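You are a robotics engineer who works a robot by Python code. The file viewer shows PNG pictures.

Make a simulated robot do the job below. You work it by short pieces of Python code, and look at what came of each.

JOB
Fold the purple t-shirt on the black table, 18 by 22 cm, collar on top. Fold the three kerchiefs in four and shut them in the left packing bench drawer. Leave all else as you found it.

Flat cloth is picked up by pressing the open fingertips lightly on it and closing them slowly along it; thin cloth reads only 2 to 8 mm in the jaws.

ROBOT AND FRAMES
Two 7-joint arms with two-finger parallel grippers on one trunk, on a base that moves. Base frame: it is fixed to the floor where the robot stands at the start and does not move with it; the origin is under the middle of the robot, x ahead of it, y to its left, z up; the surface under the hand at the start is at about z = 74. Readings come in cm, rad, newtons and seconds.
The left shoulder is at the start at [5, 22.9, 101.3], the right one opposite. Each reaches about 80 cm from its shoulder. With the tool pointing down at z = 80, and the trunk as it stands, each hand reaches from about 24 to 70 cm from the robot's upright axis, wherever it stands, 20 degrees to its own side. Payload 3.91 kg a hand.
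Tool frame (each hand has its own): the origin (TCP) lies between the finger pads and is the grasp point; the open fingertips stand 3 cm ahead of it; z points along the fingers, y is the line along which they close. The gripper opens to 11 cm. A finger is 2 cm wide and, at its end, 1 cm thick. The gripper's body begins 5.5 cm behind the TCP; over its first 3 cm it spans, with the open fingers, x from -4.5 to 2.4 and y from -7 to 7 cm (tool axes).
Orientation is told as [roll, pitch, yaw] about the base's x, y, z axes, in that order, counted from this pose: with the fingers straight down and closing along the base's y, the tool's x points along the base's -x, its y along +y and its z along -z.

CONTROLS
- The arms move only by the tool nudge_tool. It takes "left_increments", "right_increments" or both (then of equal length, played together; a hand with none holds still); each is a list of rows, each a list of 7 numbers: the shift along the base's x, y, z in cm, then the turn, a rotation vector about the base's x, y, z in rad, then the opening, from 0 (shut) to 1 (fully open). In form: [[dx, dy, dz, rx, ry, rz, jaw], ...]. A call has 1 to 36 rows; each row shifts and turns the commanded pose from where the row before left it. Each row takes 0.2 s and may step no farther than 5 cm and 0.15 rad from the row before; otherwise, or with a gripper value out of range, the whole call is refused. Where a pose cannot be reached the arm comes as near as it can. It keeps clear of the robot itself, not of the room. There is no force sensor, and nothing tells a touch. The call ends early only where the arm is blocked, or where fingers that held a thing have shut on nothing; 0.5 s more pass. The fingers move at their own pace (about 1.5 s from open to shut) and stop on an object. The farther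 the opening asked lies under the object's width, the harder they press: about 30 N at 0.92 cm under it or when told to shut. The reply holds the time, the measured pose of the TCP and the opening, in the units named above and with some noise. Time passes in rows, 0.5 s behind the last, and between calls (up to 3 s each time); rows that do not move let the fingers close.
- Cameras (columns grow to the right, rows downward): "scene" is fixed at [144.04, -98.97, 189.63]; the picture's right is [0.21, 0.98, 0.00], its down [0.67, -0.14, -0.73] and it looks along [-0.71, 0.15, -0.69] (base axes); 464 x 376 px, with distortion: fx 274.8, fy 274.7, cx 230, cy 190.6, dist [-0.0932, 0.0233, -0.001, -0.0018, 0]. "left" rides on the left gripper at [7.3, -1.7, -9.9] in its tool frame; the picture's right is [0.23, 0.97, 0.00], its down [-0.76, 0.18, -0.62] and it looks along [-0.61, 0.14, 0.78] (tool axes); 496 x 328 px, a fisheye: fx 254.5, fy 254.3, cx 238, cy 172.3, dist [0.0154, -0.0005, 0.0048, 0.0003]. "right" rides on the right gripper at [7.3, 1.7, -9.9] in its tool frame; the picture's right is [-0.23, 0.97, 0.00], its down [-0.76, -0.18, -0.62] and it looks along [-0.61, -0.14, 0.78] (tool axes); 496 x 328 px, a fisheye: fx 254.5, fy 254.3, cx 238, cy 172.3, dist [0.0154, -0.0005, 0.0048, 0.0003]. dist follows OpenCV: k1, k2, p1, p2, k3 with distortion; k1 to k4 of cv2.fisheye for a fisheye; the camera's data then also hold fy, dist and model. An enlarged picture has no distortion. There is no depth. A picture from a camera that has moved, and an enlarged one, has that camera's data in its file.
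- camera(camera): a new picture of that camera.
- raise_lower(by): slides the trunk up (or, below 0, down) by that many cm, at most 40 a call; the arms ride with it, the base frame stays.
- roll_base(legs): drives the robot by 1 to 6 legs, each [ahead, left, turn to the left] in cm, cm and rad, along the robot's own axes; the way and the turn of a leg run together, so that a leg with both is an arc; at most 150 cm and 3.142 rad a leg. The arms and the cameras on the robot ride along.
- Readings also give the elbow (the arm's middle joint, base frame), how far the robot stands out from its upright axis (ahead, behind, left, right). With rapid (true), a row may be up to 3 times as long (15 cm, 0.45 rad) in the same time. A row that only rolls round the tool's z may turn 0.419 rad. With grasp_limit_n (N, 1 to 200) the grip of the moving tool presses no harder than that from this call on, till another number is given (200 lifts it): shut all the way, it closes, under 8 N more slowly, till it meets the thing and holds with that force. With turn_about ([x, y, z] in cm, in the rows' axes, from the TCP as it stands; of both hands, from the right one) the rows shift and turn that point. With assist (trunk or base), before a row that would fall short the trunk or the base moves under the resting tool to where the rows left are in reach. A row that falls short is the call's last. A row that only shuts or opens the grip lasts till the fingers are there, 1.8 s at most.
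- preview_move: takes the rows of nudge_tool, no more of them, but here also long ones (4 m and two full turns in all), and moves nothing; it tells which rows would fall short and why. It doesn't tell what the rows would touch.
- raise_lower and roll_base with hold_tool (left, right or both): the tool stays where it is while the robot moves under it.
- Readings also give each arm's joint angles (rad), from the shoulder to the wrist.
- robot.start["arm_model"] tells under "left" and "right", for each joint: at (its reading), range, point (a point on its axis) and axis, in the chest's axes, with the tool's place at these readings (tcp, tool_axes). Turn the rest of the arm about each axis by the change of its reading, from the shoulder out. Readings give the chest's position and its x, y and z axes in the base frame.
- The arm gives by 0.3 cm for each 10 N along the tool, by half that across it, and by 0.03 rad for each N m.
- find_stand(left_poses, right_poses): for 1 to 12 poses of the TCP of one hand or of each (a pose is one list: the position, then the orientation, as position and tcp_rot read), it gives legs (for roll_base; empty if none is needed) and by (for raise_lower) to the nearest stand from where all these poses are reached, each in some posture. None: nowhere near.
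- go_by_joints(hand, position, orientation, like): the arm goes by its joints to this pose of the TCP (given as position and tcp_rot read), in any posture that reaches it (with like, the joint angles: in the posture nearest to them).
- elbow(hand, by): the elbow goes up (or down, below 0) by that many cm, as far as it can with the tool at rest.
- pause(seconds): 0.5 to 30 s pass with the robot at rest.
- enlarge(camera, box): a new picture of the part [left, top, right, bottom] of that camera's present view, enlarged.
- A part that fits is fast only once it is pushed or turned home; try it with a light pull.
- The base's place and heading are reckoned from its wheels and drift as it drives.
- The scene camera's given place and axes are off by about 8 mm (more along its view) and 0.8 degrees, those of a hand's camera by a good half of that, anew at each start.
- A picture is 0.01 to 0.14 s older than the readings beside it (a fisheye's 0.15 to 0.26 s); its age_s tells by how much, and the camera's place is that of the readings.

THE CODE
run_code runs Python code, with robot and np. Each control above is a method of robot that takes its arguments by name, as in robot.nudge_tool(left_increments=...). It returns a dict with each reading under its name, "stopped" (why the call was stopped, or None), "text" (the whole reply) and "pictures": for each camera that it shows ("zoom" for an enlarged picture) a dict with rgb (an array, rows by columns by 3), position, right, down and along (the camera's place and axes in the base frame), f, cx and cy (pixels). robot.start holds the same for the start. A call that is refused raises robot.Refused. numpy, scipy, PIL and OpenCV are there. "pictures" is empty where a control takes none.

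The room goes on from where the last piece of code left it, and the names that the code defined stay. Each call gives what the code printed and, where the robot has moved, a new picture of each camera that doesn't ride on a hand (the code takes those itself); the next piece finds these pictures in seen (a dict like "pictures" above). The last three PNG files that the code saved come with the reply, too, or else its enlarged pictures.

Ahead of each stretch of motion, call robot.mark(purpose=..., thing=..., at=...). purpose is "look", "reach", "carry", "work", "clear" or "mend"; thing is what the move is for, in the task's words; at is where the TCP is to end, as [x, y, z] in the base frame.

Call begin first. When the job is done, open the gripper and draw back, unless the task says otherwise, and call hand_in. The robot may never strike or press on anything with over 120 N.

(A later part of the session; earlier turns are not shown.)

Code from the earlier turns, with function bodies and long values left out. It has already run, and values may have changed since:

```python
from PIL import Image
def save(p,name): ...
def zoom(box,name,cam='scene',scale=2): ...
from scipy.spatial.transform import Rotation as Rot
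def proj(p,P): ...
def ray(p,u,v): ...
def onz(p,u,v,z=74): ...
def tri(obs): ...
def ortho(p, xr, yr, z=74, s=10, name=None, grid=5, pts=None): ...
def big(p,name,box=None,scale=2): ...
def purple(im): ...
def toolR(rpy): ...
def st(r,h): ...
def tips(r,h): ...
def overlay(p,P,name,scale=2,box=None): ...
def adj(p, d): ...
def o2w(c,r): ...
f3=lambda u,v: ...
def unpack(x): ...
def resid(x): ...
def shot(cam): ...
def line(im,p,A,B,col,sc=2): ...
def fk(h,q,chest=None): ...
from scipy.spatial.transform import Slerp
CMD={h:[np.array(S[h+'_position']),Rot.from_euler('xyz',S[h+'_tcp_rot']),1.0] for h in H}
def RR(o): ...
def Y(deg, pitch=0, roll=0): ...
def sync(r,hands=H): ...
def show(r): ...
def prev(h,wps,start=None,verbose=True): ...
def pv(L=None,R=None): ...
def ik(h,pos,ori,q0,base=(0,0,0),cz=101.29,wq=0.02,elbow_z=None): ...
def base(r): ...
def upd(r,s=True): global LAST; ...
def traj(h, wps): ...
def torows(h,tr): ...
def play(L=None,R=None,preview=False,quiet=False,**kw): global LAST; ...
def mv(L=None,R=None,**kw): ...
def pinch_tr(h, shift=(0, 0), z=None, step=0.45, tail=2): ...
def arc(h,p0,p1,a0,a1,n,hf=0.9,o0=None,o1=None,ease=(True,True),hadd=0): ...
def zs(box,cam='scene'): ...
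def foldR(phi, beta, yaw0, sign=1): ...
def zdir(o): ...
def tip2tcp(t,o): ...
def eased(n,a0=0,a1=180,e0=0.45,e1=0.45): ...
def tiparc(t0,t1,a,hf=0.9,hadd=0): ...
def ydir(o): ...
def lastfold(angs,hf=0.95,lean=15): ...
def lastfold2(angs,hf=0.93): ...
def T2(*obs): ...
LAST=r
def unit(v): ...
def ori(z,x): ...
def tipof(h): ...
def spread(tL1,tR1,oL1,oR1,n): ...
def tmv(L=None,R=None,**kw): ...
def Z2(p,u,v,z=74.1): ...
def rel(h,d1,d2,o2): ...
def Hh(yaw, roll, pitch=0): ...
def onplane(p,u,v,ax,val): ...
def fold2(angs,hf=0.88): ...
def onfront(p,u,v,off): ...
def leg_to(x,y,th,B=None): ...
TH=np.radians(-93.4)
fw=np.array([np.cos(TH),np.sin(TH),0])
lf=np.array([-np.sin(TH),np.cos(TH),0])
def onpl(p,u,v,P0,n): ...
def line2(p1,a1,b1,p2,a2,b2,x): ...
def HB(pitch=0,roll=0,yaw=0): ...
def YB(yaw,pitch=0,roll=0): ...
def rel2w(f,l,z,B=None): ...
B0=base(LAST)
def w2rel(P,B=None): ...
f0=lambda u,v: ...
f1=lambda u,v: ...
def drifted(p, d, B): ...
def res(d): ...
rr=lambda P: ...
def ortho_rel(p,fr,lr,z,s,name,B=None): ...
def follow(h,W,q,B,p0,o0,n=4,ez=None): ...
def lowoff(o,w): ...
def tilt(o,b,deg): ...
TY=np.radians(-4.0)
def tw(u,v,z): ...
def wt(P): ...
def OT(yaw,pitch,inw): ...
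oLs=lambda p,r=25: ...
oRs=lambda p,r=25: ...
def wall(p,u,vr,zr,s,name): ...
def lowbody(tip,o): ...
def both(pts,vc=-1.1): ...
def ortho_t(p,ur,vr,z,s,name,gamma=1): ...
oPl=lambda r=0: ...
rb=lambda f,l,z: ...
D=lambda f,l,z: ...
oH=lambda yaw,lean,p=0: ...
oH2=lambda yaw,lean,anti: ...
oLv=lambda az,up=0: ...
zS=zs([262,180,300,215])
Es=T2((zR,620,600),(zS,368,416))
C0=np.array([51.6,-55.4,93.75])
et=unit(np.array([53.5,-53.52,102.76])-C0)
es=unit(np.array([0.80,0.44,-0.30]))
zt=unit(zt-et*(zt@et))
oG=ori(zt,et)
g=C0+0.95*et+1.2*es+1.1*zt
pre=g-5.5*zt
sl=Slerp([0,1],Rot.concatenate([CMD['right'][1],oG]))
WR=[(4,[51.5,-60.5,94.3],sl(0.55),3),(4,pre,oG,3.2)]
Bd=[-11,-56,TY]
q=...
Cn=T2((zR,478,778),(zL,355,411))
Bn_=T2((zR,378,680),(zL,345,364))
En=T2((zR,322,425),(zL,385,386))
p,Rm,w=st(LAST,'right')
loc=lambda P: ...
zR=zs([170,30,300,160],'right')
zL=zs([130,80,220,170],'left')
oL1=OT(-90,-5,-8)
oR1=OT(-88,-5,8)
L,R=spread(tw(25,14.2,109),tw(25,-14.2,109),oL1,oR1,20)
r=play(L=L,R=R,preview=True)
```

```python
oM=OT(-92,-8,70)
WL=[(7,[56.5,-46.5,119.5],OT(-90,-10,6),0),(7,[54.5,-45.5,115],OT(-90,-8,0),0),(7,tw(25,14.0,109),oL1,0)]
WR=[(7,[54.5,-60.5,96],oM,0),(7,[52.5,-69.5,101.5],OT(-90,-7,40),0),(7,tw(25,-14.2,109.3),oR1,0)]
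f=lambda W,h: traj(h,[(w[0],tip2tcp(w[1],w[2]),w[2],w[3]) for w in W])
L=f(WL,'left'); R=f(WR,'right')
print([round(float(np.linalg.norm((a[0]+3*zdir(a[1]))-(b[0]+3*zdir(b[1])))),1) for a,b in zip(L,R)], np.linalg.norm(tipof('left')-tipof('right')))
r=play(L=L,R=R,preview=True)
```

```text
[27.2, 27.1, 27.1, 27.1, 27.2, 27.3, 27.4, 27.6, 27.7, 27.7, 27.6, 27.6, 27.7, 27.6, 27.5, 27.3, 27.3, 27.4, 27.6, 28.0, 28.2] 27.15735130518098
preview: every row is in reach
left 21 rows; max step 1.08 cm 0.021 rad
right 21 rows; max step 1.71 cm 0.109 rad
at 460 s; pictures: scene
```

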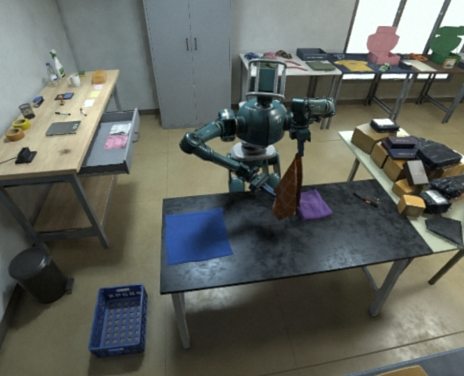

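```python
WL=[(7,[56.5,-46.8,119],OT(-90,-10,4),0),(7,[54.5,-45.8,114.7],OT(-90,-8,-2),0),(7,tw(25,14.1,109),oL1,0)]
WR=[(7,[54.5,-60,96.4],oM,0),(7,[52.5,-69,102],OT(-90,-7,40),0),(7,tw(25,-14.3,108.7),oR1,0)]
r=tmv(L=WL,R=WR,preview=True)
if 'short' not in r['text']:
    robot.mark(purpose='work',thing='orange kerchief',at=[float(v) for v in tw(25,0,112)])
    r=tmv(L=WL,R=WR); print(r['left_joint angles'],r['right_joint angles'])
    z5=zs([222,150,312,232]); wall(z5,25,(-20,20),(75,115),22,'a.png')
    pL=shot('left'); pR=shot('right'); big(pL,'l.png'); big(pR,'r.png')
```

```text
preview: every row is in reach
left 21 rows; max step 1.03 cm 0.017 rad
right 21 rows; max step 1.71 cm 0.109 rad
t=464.8 stop=None base=[6.43, -48.87, -0.029]
  l p=[52.54, -45.75, 112.11] rpy=[5.6, -8.2, -94.8] w=0.16 dcmd=[-0.05, -0.01, 0.15]
  r p=[50.55, -74.96, 111.75] rpy=[5.7, 7.9, -91.0] w=0.16 dcmd=[-0.0, -0.05, 0.09]
[2.068, 0.422, -1.616, 1.557, 2.0, -1.562, -0.456] [1.943, 0.942, -1.443, 1.728, 1.89, -1.784, 2.424]
at 466 s; pictures: scene, a.png, l.png, r.png
```

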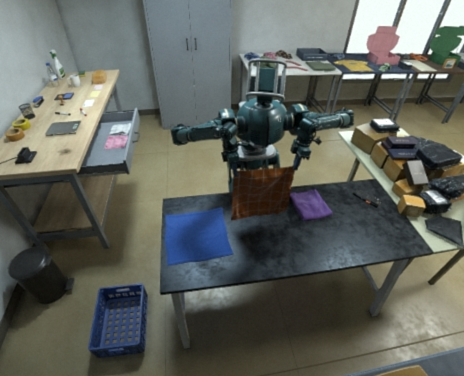

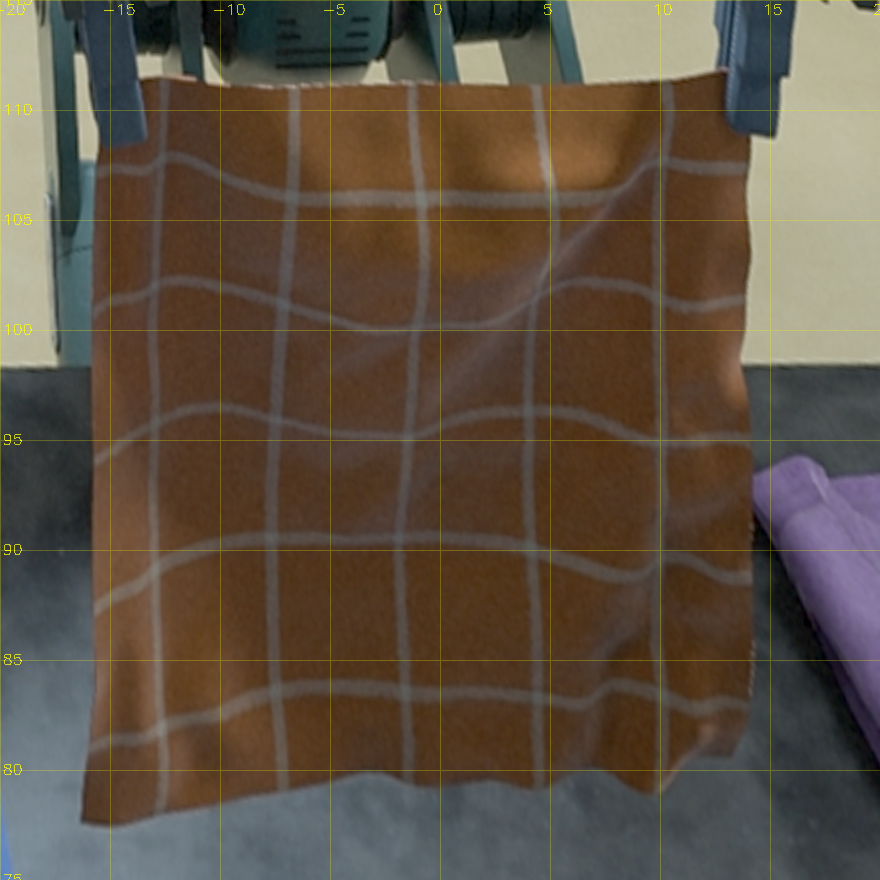

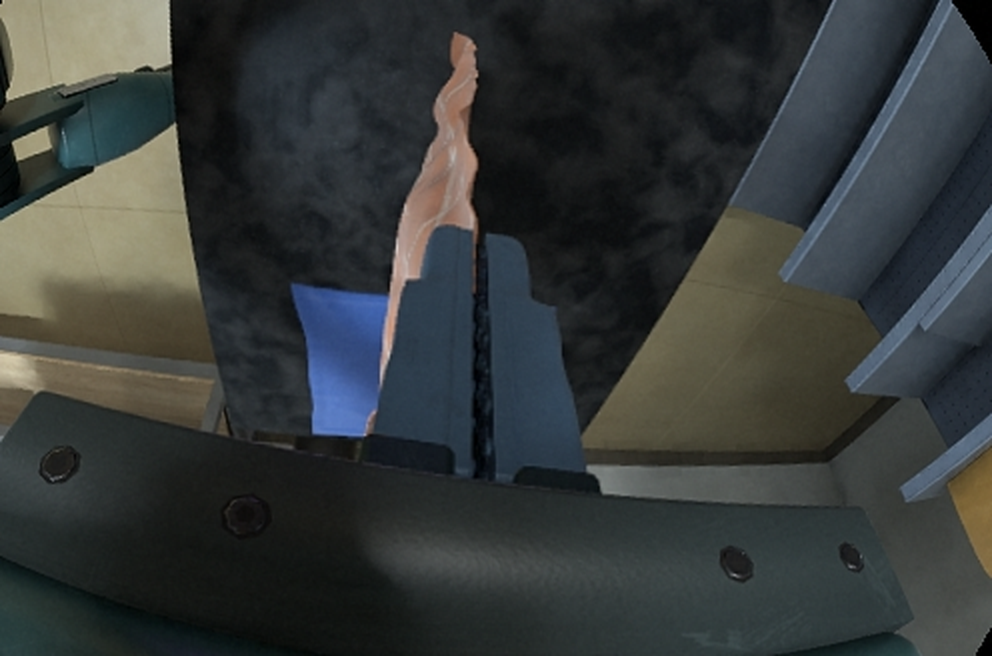

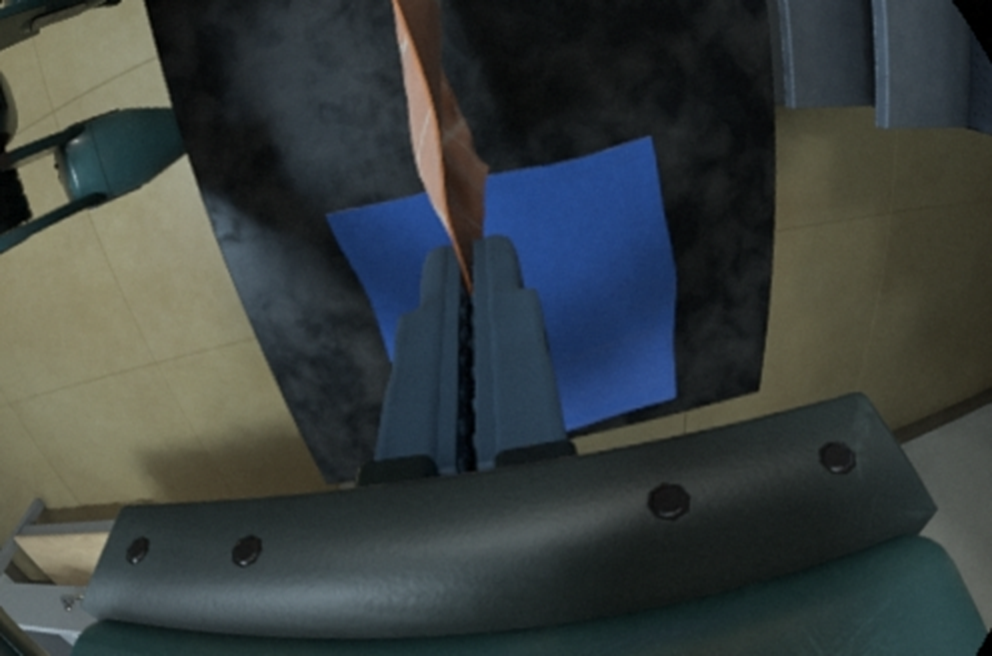

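```python
robot.mark(purpose='work',thing='orange kerchief',at=[float(v) for v in tw(21,0,92)])
B=base(LAST); print(wt([B[0],B[1],0]))
tg=tw(-40,6,0); r=upd(robot.roll_base(legs=[leg_to(tg[0],tg[1],TY+0.01)]))
B=base(LAST); print(wt([B[0],B[1],0]),wt(tipof('left')),wt(tipof('right')))
hw=14.3
def both(pts,vc=0.3):
    WL=[];WR=[]
    for (n,u,z,p,j) in pts:
        d=np.array([np.sin(np.radians(p)),np.cos(np.radians(p))])*0.3
        WL.append((n,tw(u+d[0],hw+vc,z+d[1]),OT(-90,p,-8),j)); WR.append((n,tw(u,-hw+vc,z),OT(-88+0.15*max(0,-p),p,8),j))
    return WL,WR
P1=[(4,-4,105,0,0),(4,-3.8,97.8,5,0),(5,9,93,10,0),(6,21,89.3,5,0)]
P2=[(4,16.3,87,-8,0),(4,10.5,84.2,-25,0),(4,6.2,80.2,-38,0),(4,4.3,75.8,-44,0)]
WL,WR=both(P1+P2); r=tmv(L=WL,R=WR,preview=True)
```

```text
[-21.092   8.179   0.   ]
t=467.7 stop=None base=[-12.05, -49.62, -0.064]
  l p=[33.6, -47.92, 112.14] rpy=[5.6, -8.2, -96.6] w=0.16 dcmd=[0.0, 0.0, 0.0]
  r p=[30.69, -77.0, 111.72] rpy=[5.4, 7.9, -92.9] w=0.16 dcmd=[0.0, 0.0, 0.0]
[-39.475   6.141   0.   ] [  6.22   10.583 109.185] [  5.345 -17.774 108.762]
preview: every row is in reach
left 35 rows; max step 3.73 cm 0.074 rad
right 35 rows; max step 3.46 cm 0.077 rad
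at 468 s; pictures: scene
```

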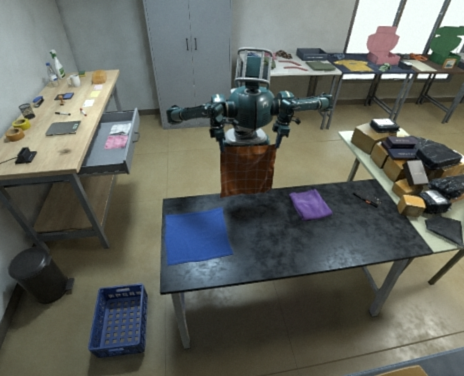

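```python
P1=[(6,-4.8,107,0,0),(5,-3.8,97.8,5,0),(5,9,93,10,0),(6,21.3,89.5,5,0)]
WL,WR=both(P1); r=tmv(L=WL,R=WR,preview=True)
if 'short' not in r['text']:
    r=tmv(L=WL,R=WR)
    pL=shot('left'); pR=shot('right'); big(pL,'l.png'); big(pR,'r.png')
    zS=zs([220,170,310,255]); big(zS,'b.png')
```

```text
preview: every row is in reach
left 22 rows; max step 3.39 cm 0.017 rad
right 22 rows; max step 3.38 cm 0.017 rad
t=475.3 stop=None base=[-12.5, -49.54, -0.063]
  l p=[49.5, -45.0, 92.74] rpy=[-5.0, -8.3, -93.3] w=0.16 dcmd=[0.02, 0.02, -0.02]
  r p=[47.33, -74.36, 92.42] rpy=[-4.9, 7.9, -92.7] w=0.16 dcmd=[-0.07, 0.03, -0.04]
at 476 s; pictures: scene, l.png, r.png, b.png
```

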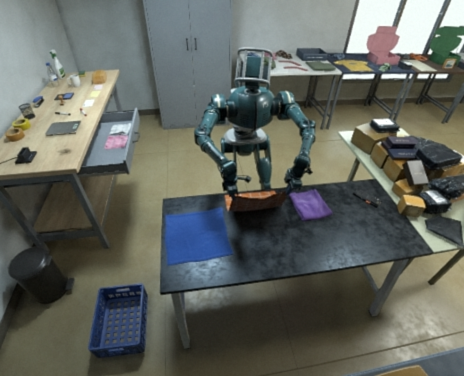

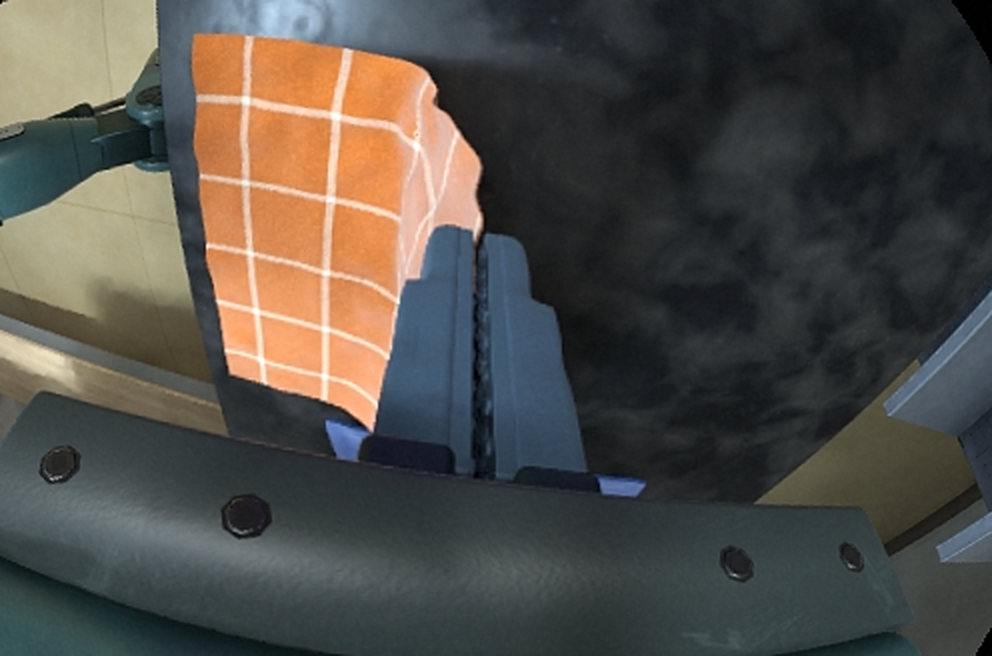

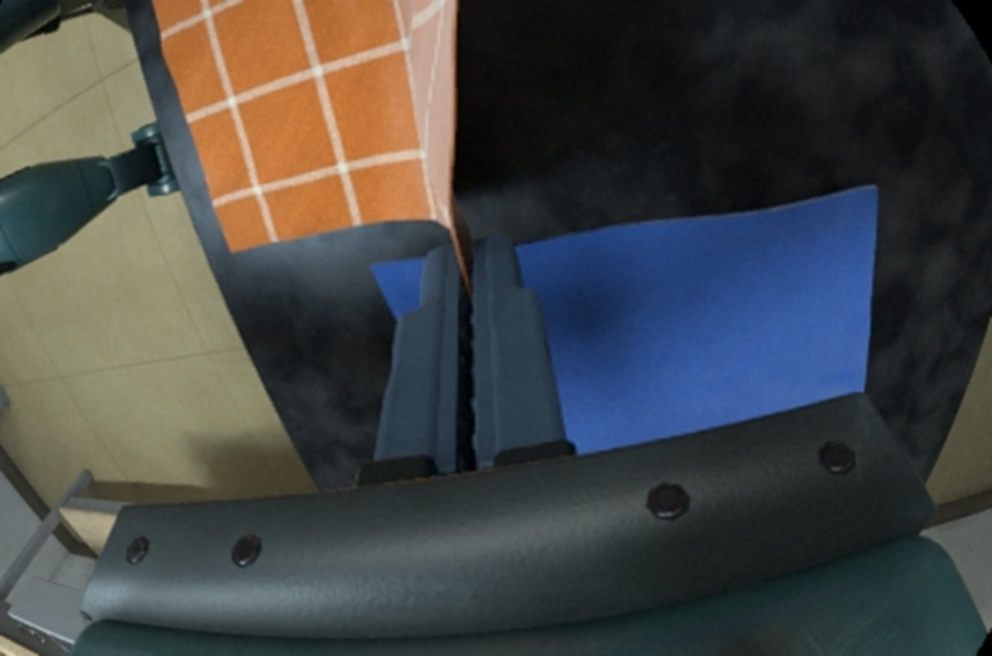

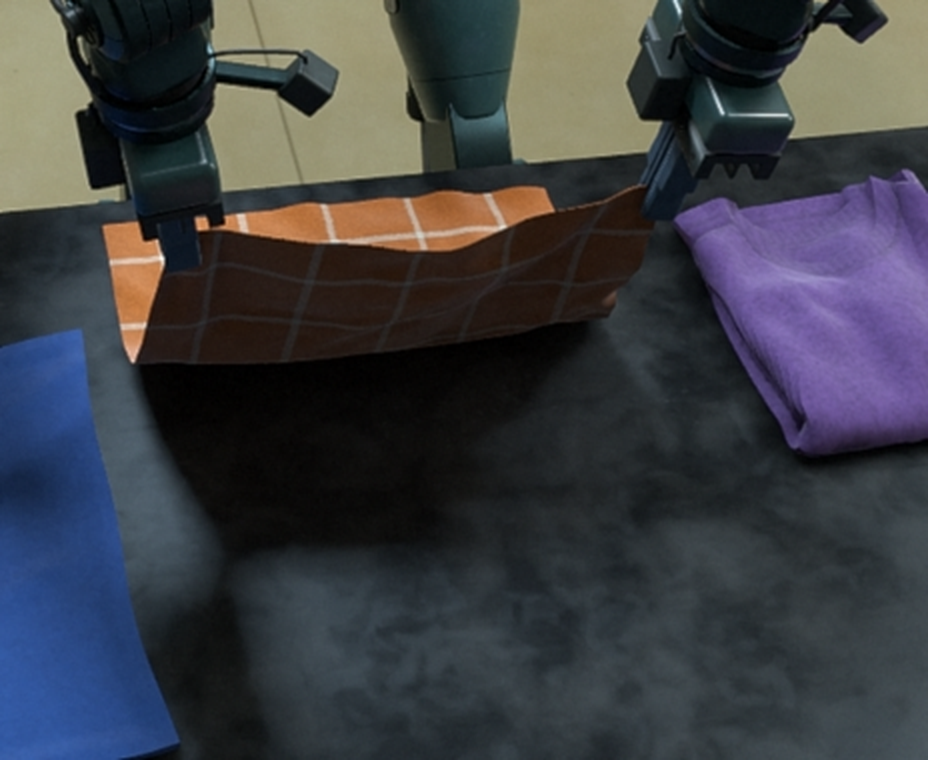

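```python
nl=wt(onz(pL,193/2-.25,34/2-.25,74.2)); nr=wt(onz(pR,231/2-.25,252/2-.25,74.2)); print(nl,nr,wt(onz(pL,229/2-.25,374/2-.25,74.2)))
tl=np.array([nl[0]+2.3,nl[1]-0.5]); tr_=np.array([nr[0]+2.6,nr[1]+1.1]); print(tl,tr_,tl[1]-tr_[1])
mid=(tl[1]+tr_[1])/2; hw2=min(14.45,(tl[1]-tr_[1])/2)
WL=[];WR=[]
for (n,u,z,p,k) in [(4,16.5,87,-8,0.3),(4,11,84.2,-25,0.6),(4,6.8,80.2,-38,0.9),(4,4.3,75.8,-44,1)]:
    WL.append((n,tw(u+k*(tl[0]-4.3),mid+hw2,z),OT(-90,p,-8),0)); WR.append((n,tw(u+k*(tr_[0]-4.3),mid-hw2,z),OT(-88+0.15*max(0,-p),p,8),0))
print(lowbody(WL[-1][1],WL[-1][2]),lowbody(WR[-1][1],WR[-1][2])); r=tmv(L=WL,R=WR,preview=True)
if 'short' not in r['text']:
    robot.mark(purpose='work',thing='orange kerchief',at=[float(v) for v in tw(2,0,78)])
    r=tmv(L=WL,R=WR); print(r['left_joint angles'],r['right_joint angles'])
    pL=shot('left'); pR=shot('right'); big(pL,'l.png')
    zS=zs([220,170,310,255]); big(zS,'b.png'); ortho_t(zS,(-4,22),(-21,19),74.3,25,'a.png')
```

```text
[ 2.794 14.887 74.2  ] [  2.026 -16.161  74.2  ] [  2.23  -15.919  74.2  ]
[ 5.094 14.387] [  4.626 -15.061] 29.44751663098306
[-5.56 17.67 76.75] [ -6.59 -14.66  76.93]
preview: every row is in reach
left 16 rows; max step 1.83 cm 0.074 rad
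right 16 rows; max step 1.83 cm 0.077 rad
t=480.5 stop=None base=[-12.5, -49.54, -0.063]
  l p=[30.89, -44.18, 77.97] rpy=[44.1, -6.0, -99.8] w=0.16 dcmd=[-0.05, 0.04, 0.03]
  r p=[28.41, -73.83, 77.97] rpy=[44.4, -0.4, -82.4] w=0.16 dcmd=[0.01, 0.02, 0.03]
[1.426, 0.531, -2.159, 2.096, 0.234, -1.194, 0.466] [0.911, 1.105, -1.602, 2.197, 0.14, -0.962, 2.944]
at 481 s; pictures: scene, l.png, b.png, a.png
```

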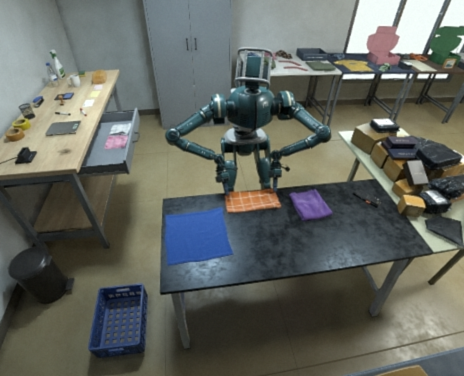

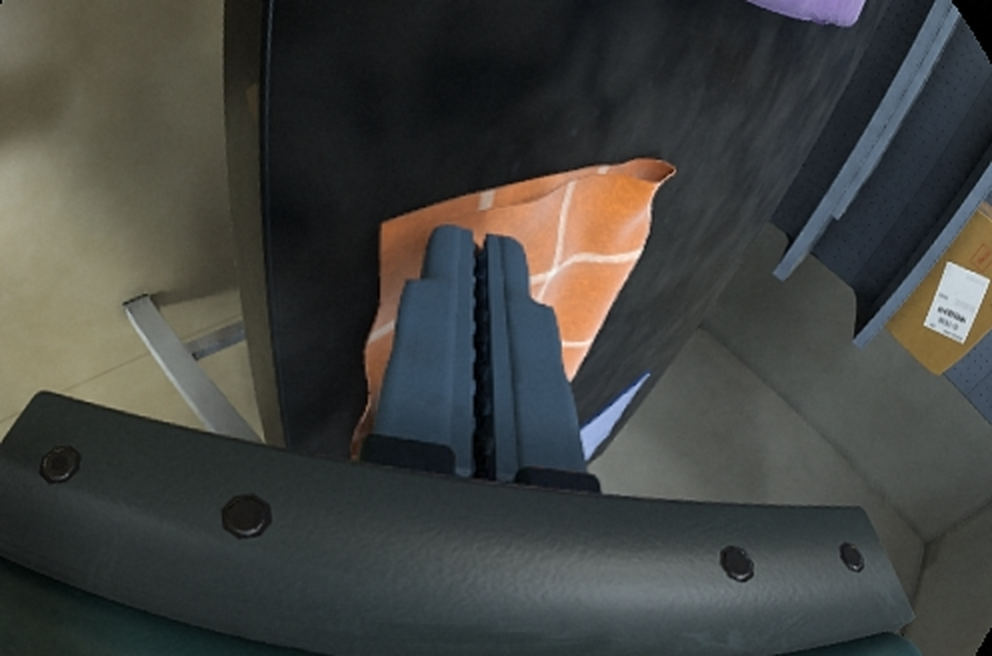

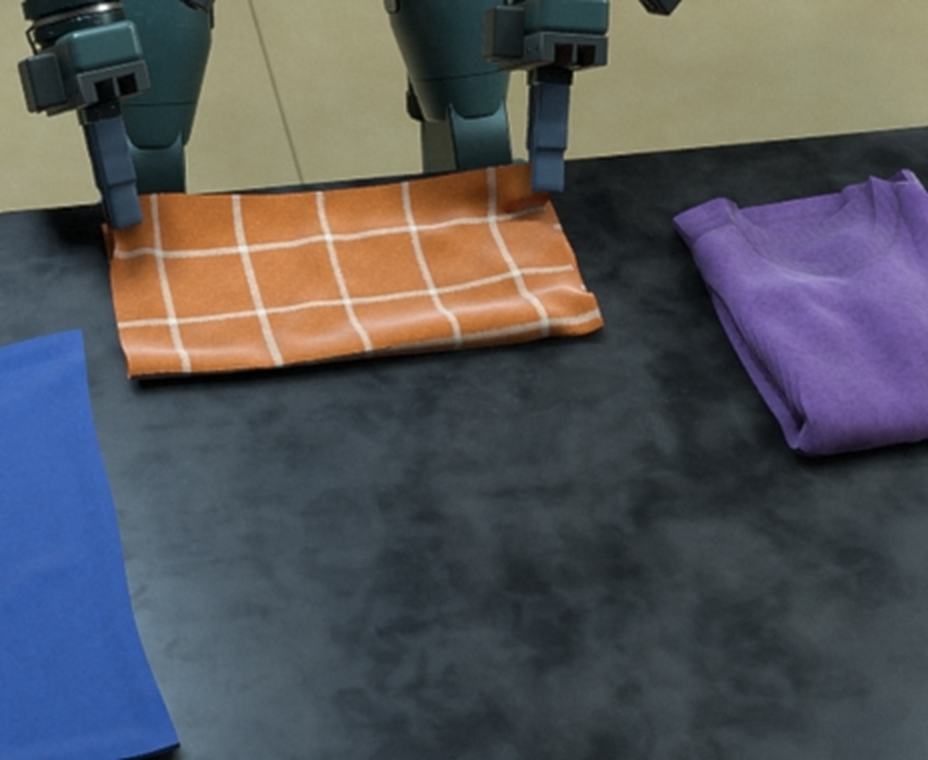

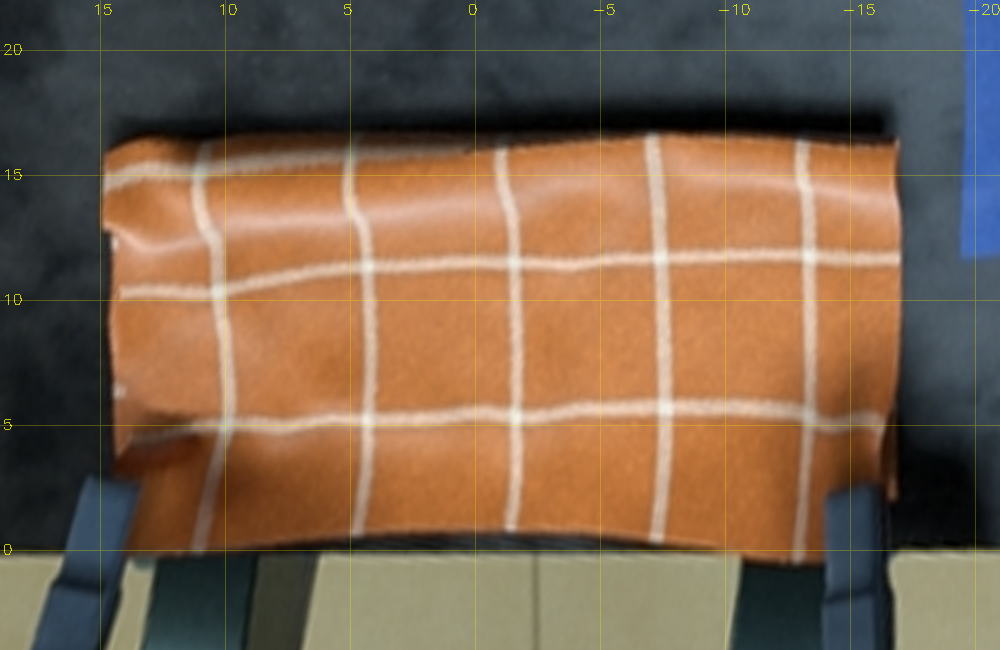

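```python
tL=wt(tipof('left')); tR=wt(tipof('right')); oLe=CMD['left'][1]; oRe=CMD['right'][1]
WL=[(3,tw(tL[0]+1.1,tL[1]+0.2,75.7),oLe,0),(2,tw(tL[0]+1.1,tL[1]+0.2,75.7),oLe,1.7),(4,tw(tL[0]-0.5,tL[1]+3.5,77.3),OT(-90,-40,-8),1.7),(7,tw(7,22,92),OT(-60,-18,-12),2.5)]
WR=[(3,tw(tR[0],tR[1]+0.1,75.7),oRe,0),(2,tw(tR[0],tR[1]+0.1,75.7),oRe,1.7),(4,tw(tR[0]-1.5,tR[1]-3.5,77.3),OT(-80,-40,8),1.7),(7,tw(7,-14,88),OT(-40,-15,5),4)]
r=tmv(L=WL,R=WR,preview=True)
if 'short' not in r['text']:
    robot.mark(purpose='clear',thing='orange kerchief',at=[float(v) for v in tw(6,0,91)])
    r=tmv(L=WL,R=WR)
    pL=shot('left'); pR=shot('right'); big(pL,'l.png'); 
    zS=zs([220,170,310,255]); big(zS,'b.png'); ortho_t(zS,(-4,22),(-21,19),74.3,25,'a.png')
```

```text
preview: every row is in reach
left 16 rows; max step 3.00 cm 0.100 rad
right 16 rows; max step 2.43 cm 0.111 rad
t=484.6 stop=None base=[-12.5, -49.54, -0.063]
  l p=[34.55, -36.36, 94.84] rpy=[10.0, -19.3, -67.5] w=2.58 dcmd=[-0.01, -0.0, 0.05]
  r p=[32.12, -73.16, 90.9] rpy=[13.6, -8.3, -44.2] w=3.98 dcmd=[0.0, 0.0, 0.01]
at 485 s; pictures: scene, l.png, b.png, a.png
```

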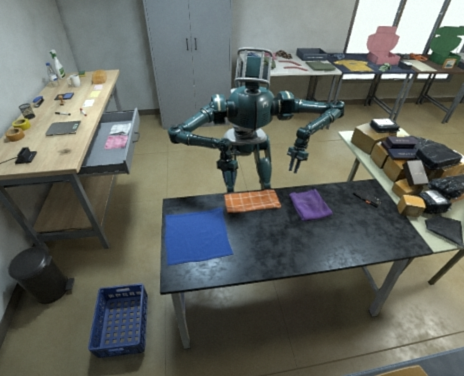

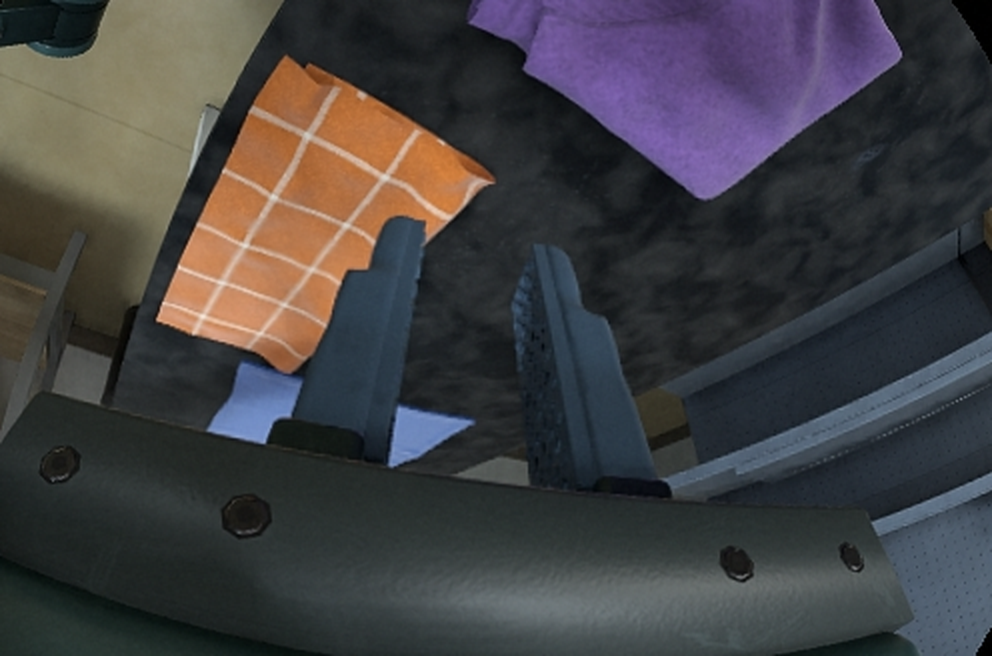

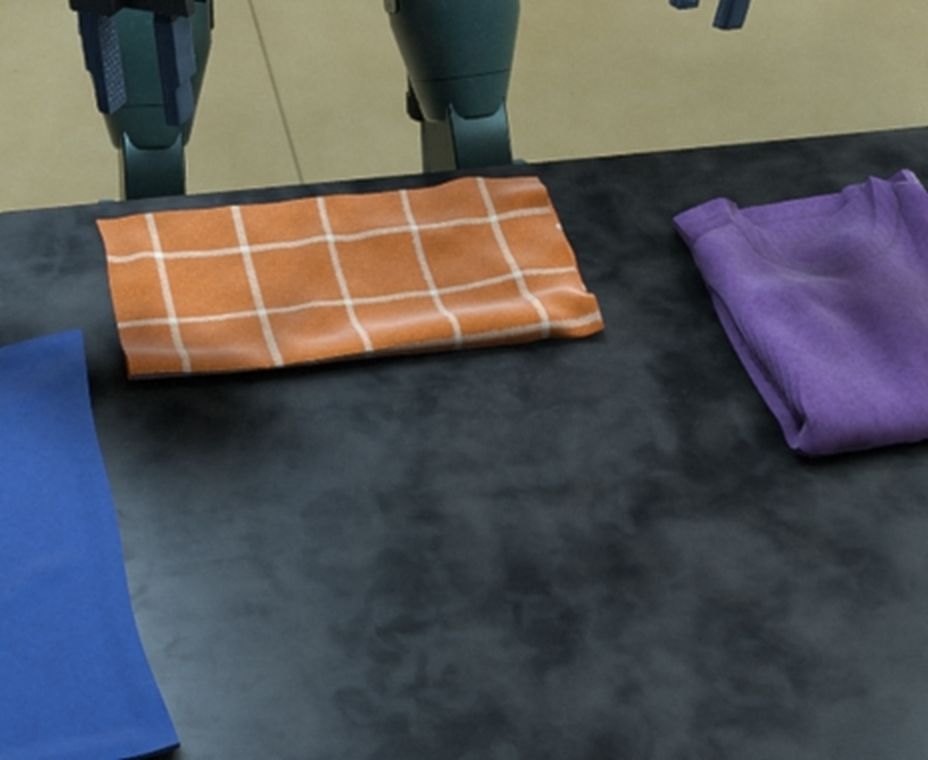

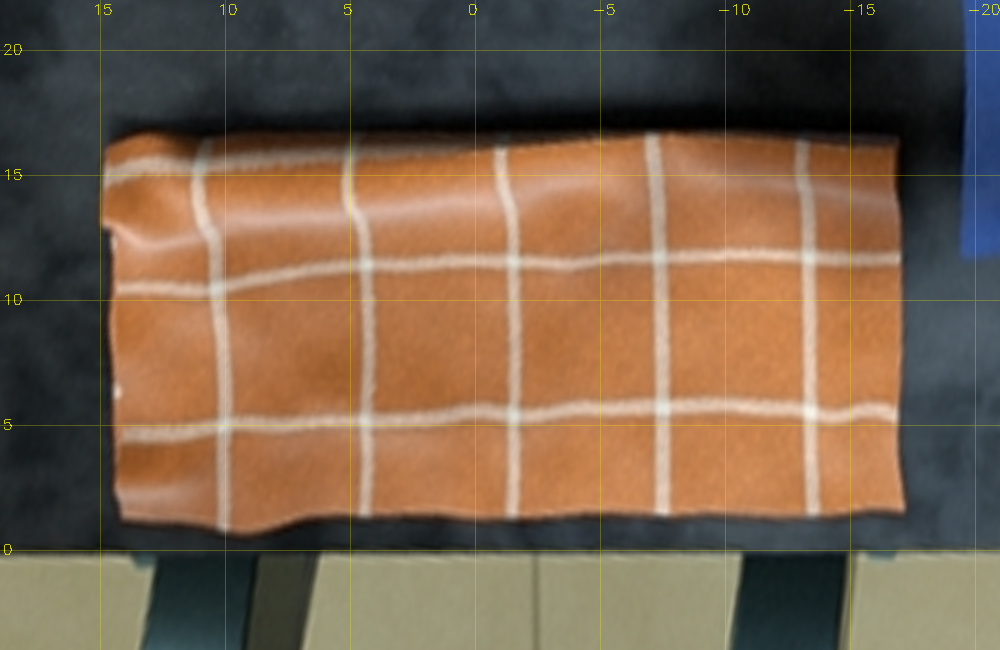

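```python
WR=[(7,tw(9.4,-1.4,79),OT(0,0,0),5.6)]
robot.mark(purpose='reach',thing='orange kerchief',at=[float(v) for v in tw(9.4,-1.2,77.1)])
r=tmv(R=WR)
pR=shot('right'); ortho_t(pR,(-4,22),(-21,19),74.4,25,'a.png')
```

```text
t=486.4 stop=None base=[-12.5, -49.54, -0.063]
  l p=[34.53, -36.37, 94.8] rpy=[10.1, -19.3, -67.6] w=2.58 dcmd=[-0.03, -0.01, 0.01]
  r p=[36.16, -60.56, 81.91] rpy=[-0.3, 0.0, -4.1] w=5.59 dcmd=[-0.02, -0.01, -0.09]
at 486 s; pictures: scene, a.png
```

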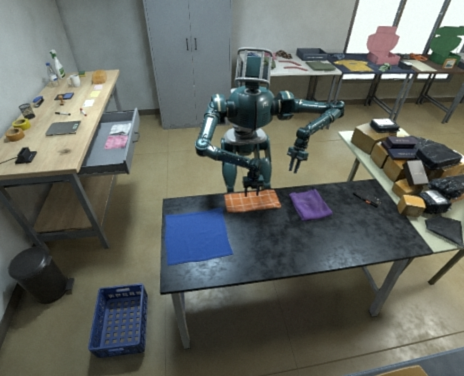

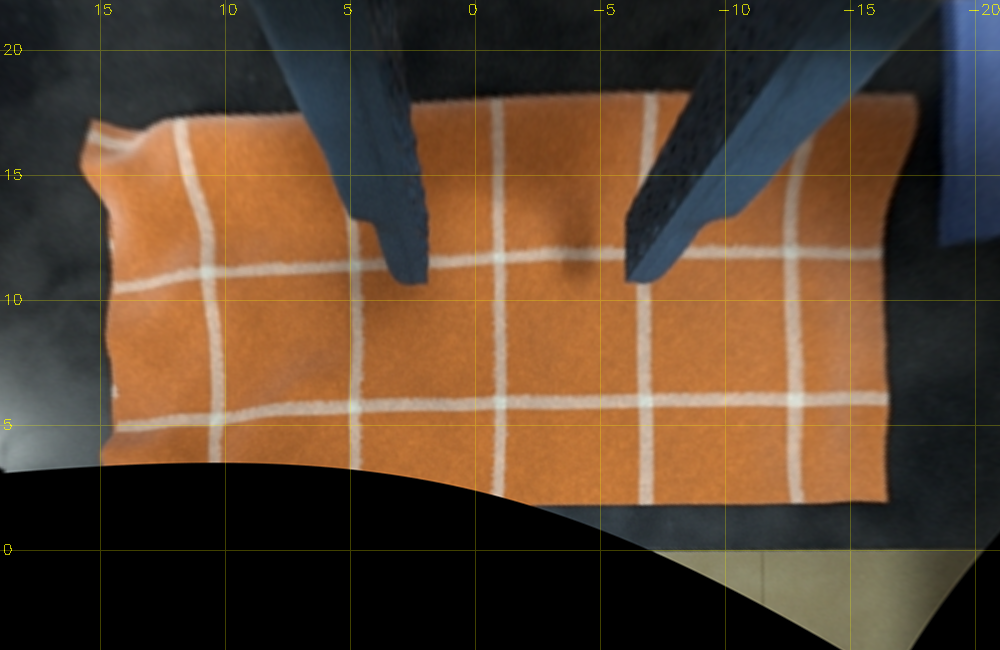

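```python
r=tmv(R=[(4,tw(9.4,-0.95,73.95),OT(0,0,0),5.6)])
robot.mark(purpose='work',thing='orange kerchief',at=[float(v) for v in tw(9.4,-1,98)])
r=play(R=pinch_tr('right',step=0.42))
zR=zs([170,40,300,170],'right'); big(zR,'r0.png',scale=1.5)
r=tmv(R=[(5,tw(9.4,-0.95,80),OT(0,0,0),0)])
if r['right_grip_width']>0.24:
    r=tmv(R=[(8,tw(9.4,-0.95,95),OT(0,0,0),0)])
pL=shot('left'); pR=shot('right'); big(pR,'r.png')
zS=zs([228,160,298,220]); a=(255*(np.asarray(zS['rgb'])/255.)**0.7).astype(np.uint8); Image.fromarray(a).resize((928,760),Image.LANCZOS).save('b.png')
```

```text
t=487.6 stop=None base=[-12.5, -49.54, -0.063]
  l p=[34.49, -36.39, 94.84] rpy=[10.1, -19.3, -67.6] w=2.58 dcmd=[-0.07, -0.03, 0.05]
  r p=[36.22, -60.13, 77.14] rpy=[-0.2, -0.1, -4.2] w=5.59 dcmd=[0.01, -0.03, 0.19]
t=497.2 stop=None base=[-12.49, -49.54, -0.063]
  l p=[34.51, -36.38, 94.82] rpy=[10.1, -19.3, -67.6] w=2.58 dcmd=[-0.05, -0.02, 0.03]
  r p=[36.26, -60.17, 77.15] rpy=[-0.1, -0.1, -3.9] w=0.90 dcmd=[0.05, -0.07, 0.2]
t=498.8 stop=None base=[-12.49, -49.54, -0.063]
  l p=[34.54, -36.39, 94.81] rpy=[10.1, -19.3, -67.6] w=2.58 dcmd=[-0.02, -0.03, 0.02]
  r p=[36.27, -60.21, 83.05] rpy=[-0.1, 0.0, -4.0] w=0.28 dcmd=[0.06, -0.11, 0.05]
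t=501.0 stop=None base=[-12.5, -49.54, -0.063]
  l p=[34.54, -36.38, 94.8] rpy=[10.1, -19.3, -67.6] w=2.58 dcmd=[-0.02, -0.02, 0.01]
  r p=[36.27, -60.15, 97.99] rpy=[-0.1, 0.1, -3.9] w=0.28 dcmd=[0.06, -0.05, -0.01]
at 502 s; pictures: scene, r0.png, r.png, b.png
```

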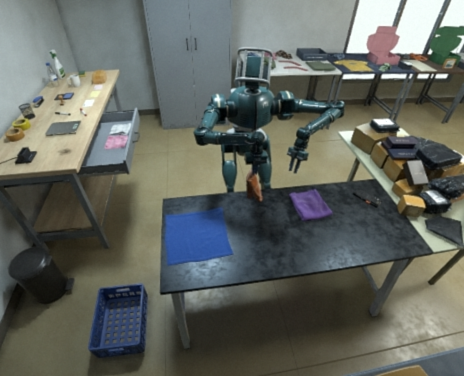

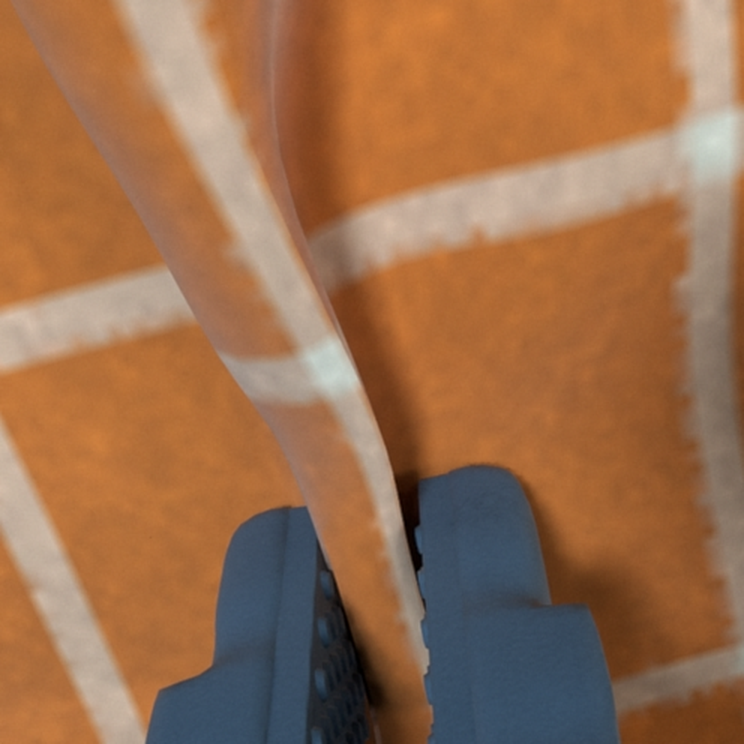

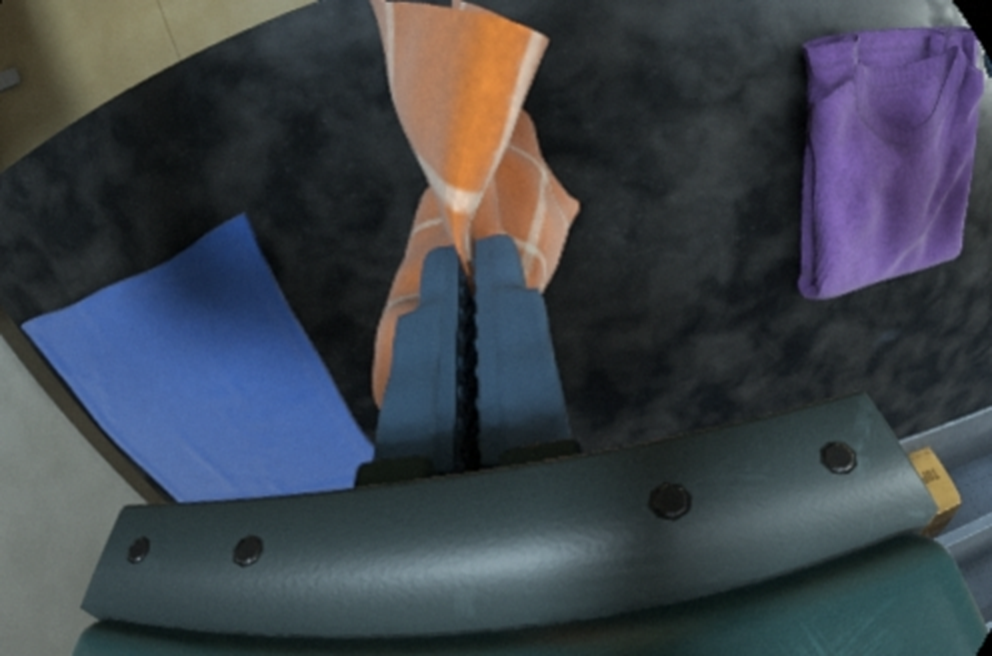

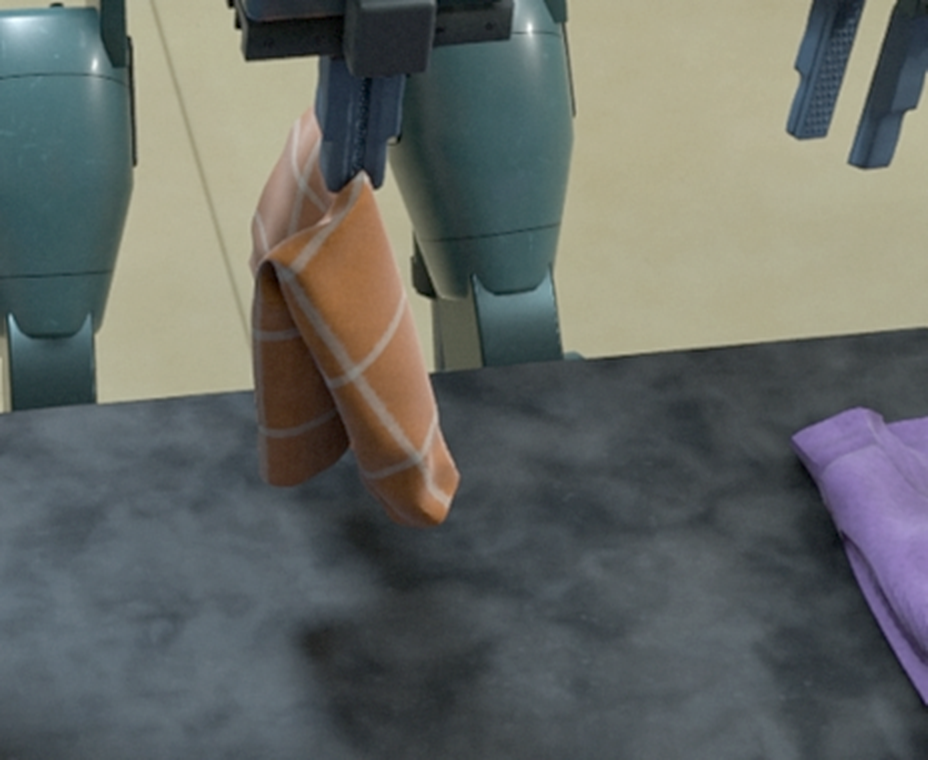

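```python
pL=shot('left'); big(pL,'l.png'); pR=shot('right'); big(pR,'r.png')
zS=zs([238,168,278,208]); a=(255*(np.asarray(zS['rgb'])/255.)**0.7).astype(np.uint8); Image.fromarray(a).resize((928,760),Image.LANCZOS).save('b.png')
```

```text
at 502 s; pictures: l.png, r.png, b.png
```

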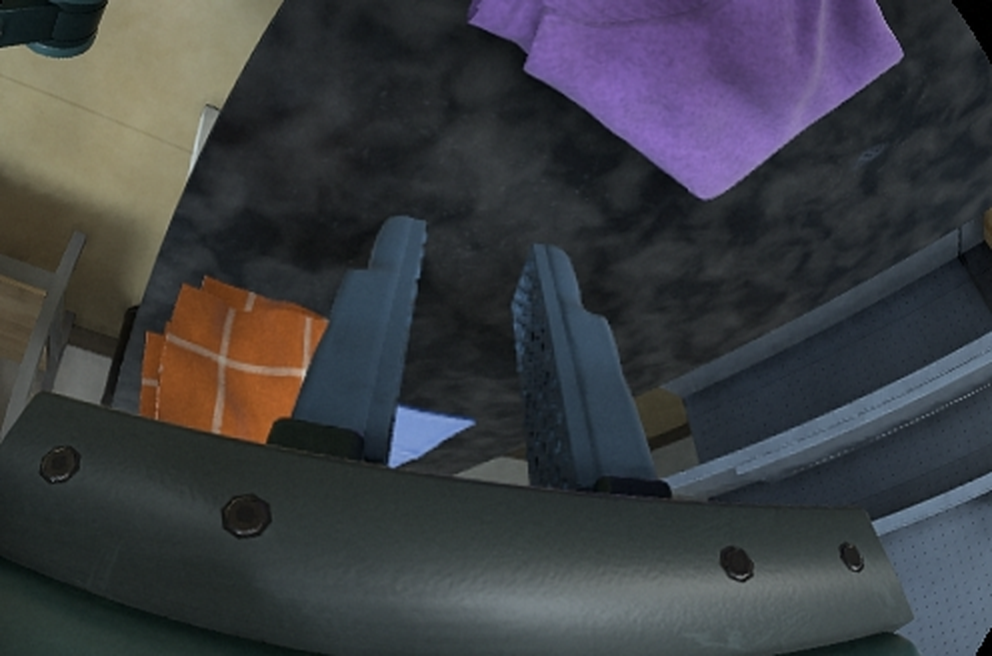

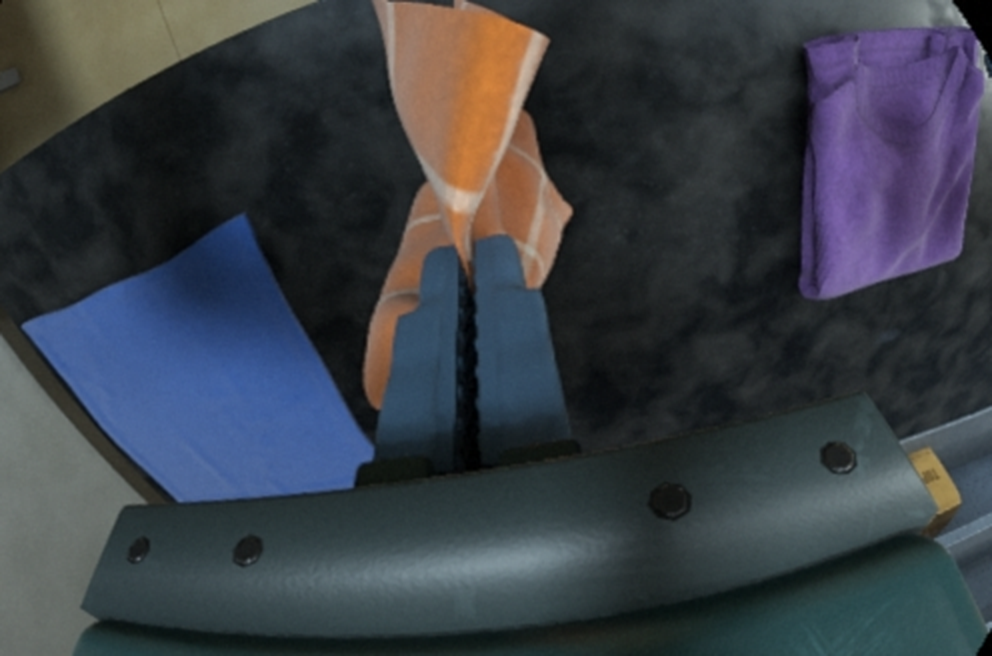

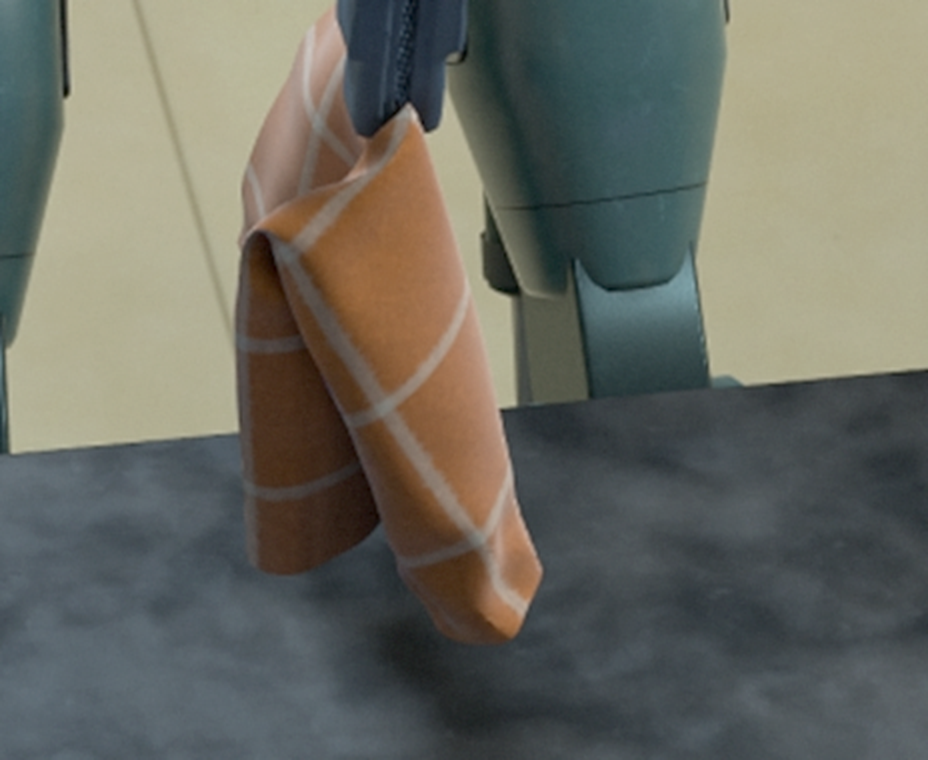

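```python
p=shot('scene'); big(p,'a.png')
l=shot('left'); big(l,'b.png')
r_=shot('right'); big(r_,'c.png')
print(TH,B0,fw,lf,TY)
```

```text
-1.6301375213627038 [-56.95  -91.02   -1.623] [-0.059 -0.998  0.   ] [ 0.998 -0.059  0.   ] -0.06981317007977318
at 502 s; pictures: a.png, b.png, c.png
```

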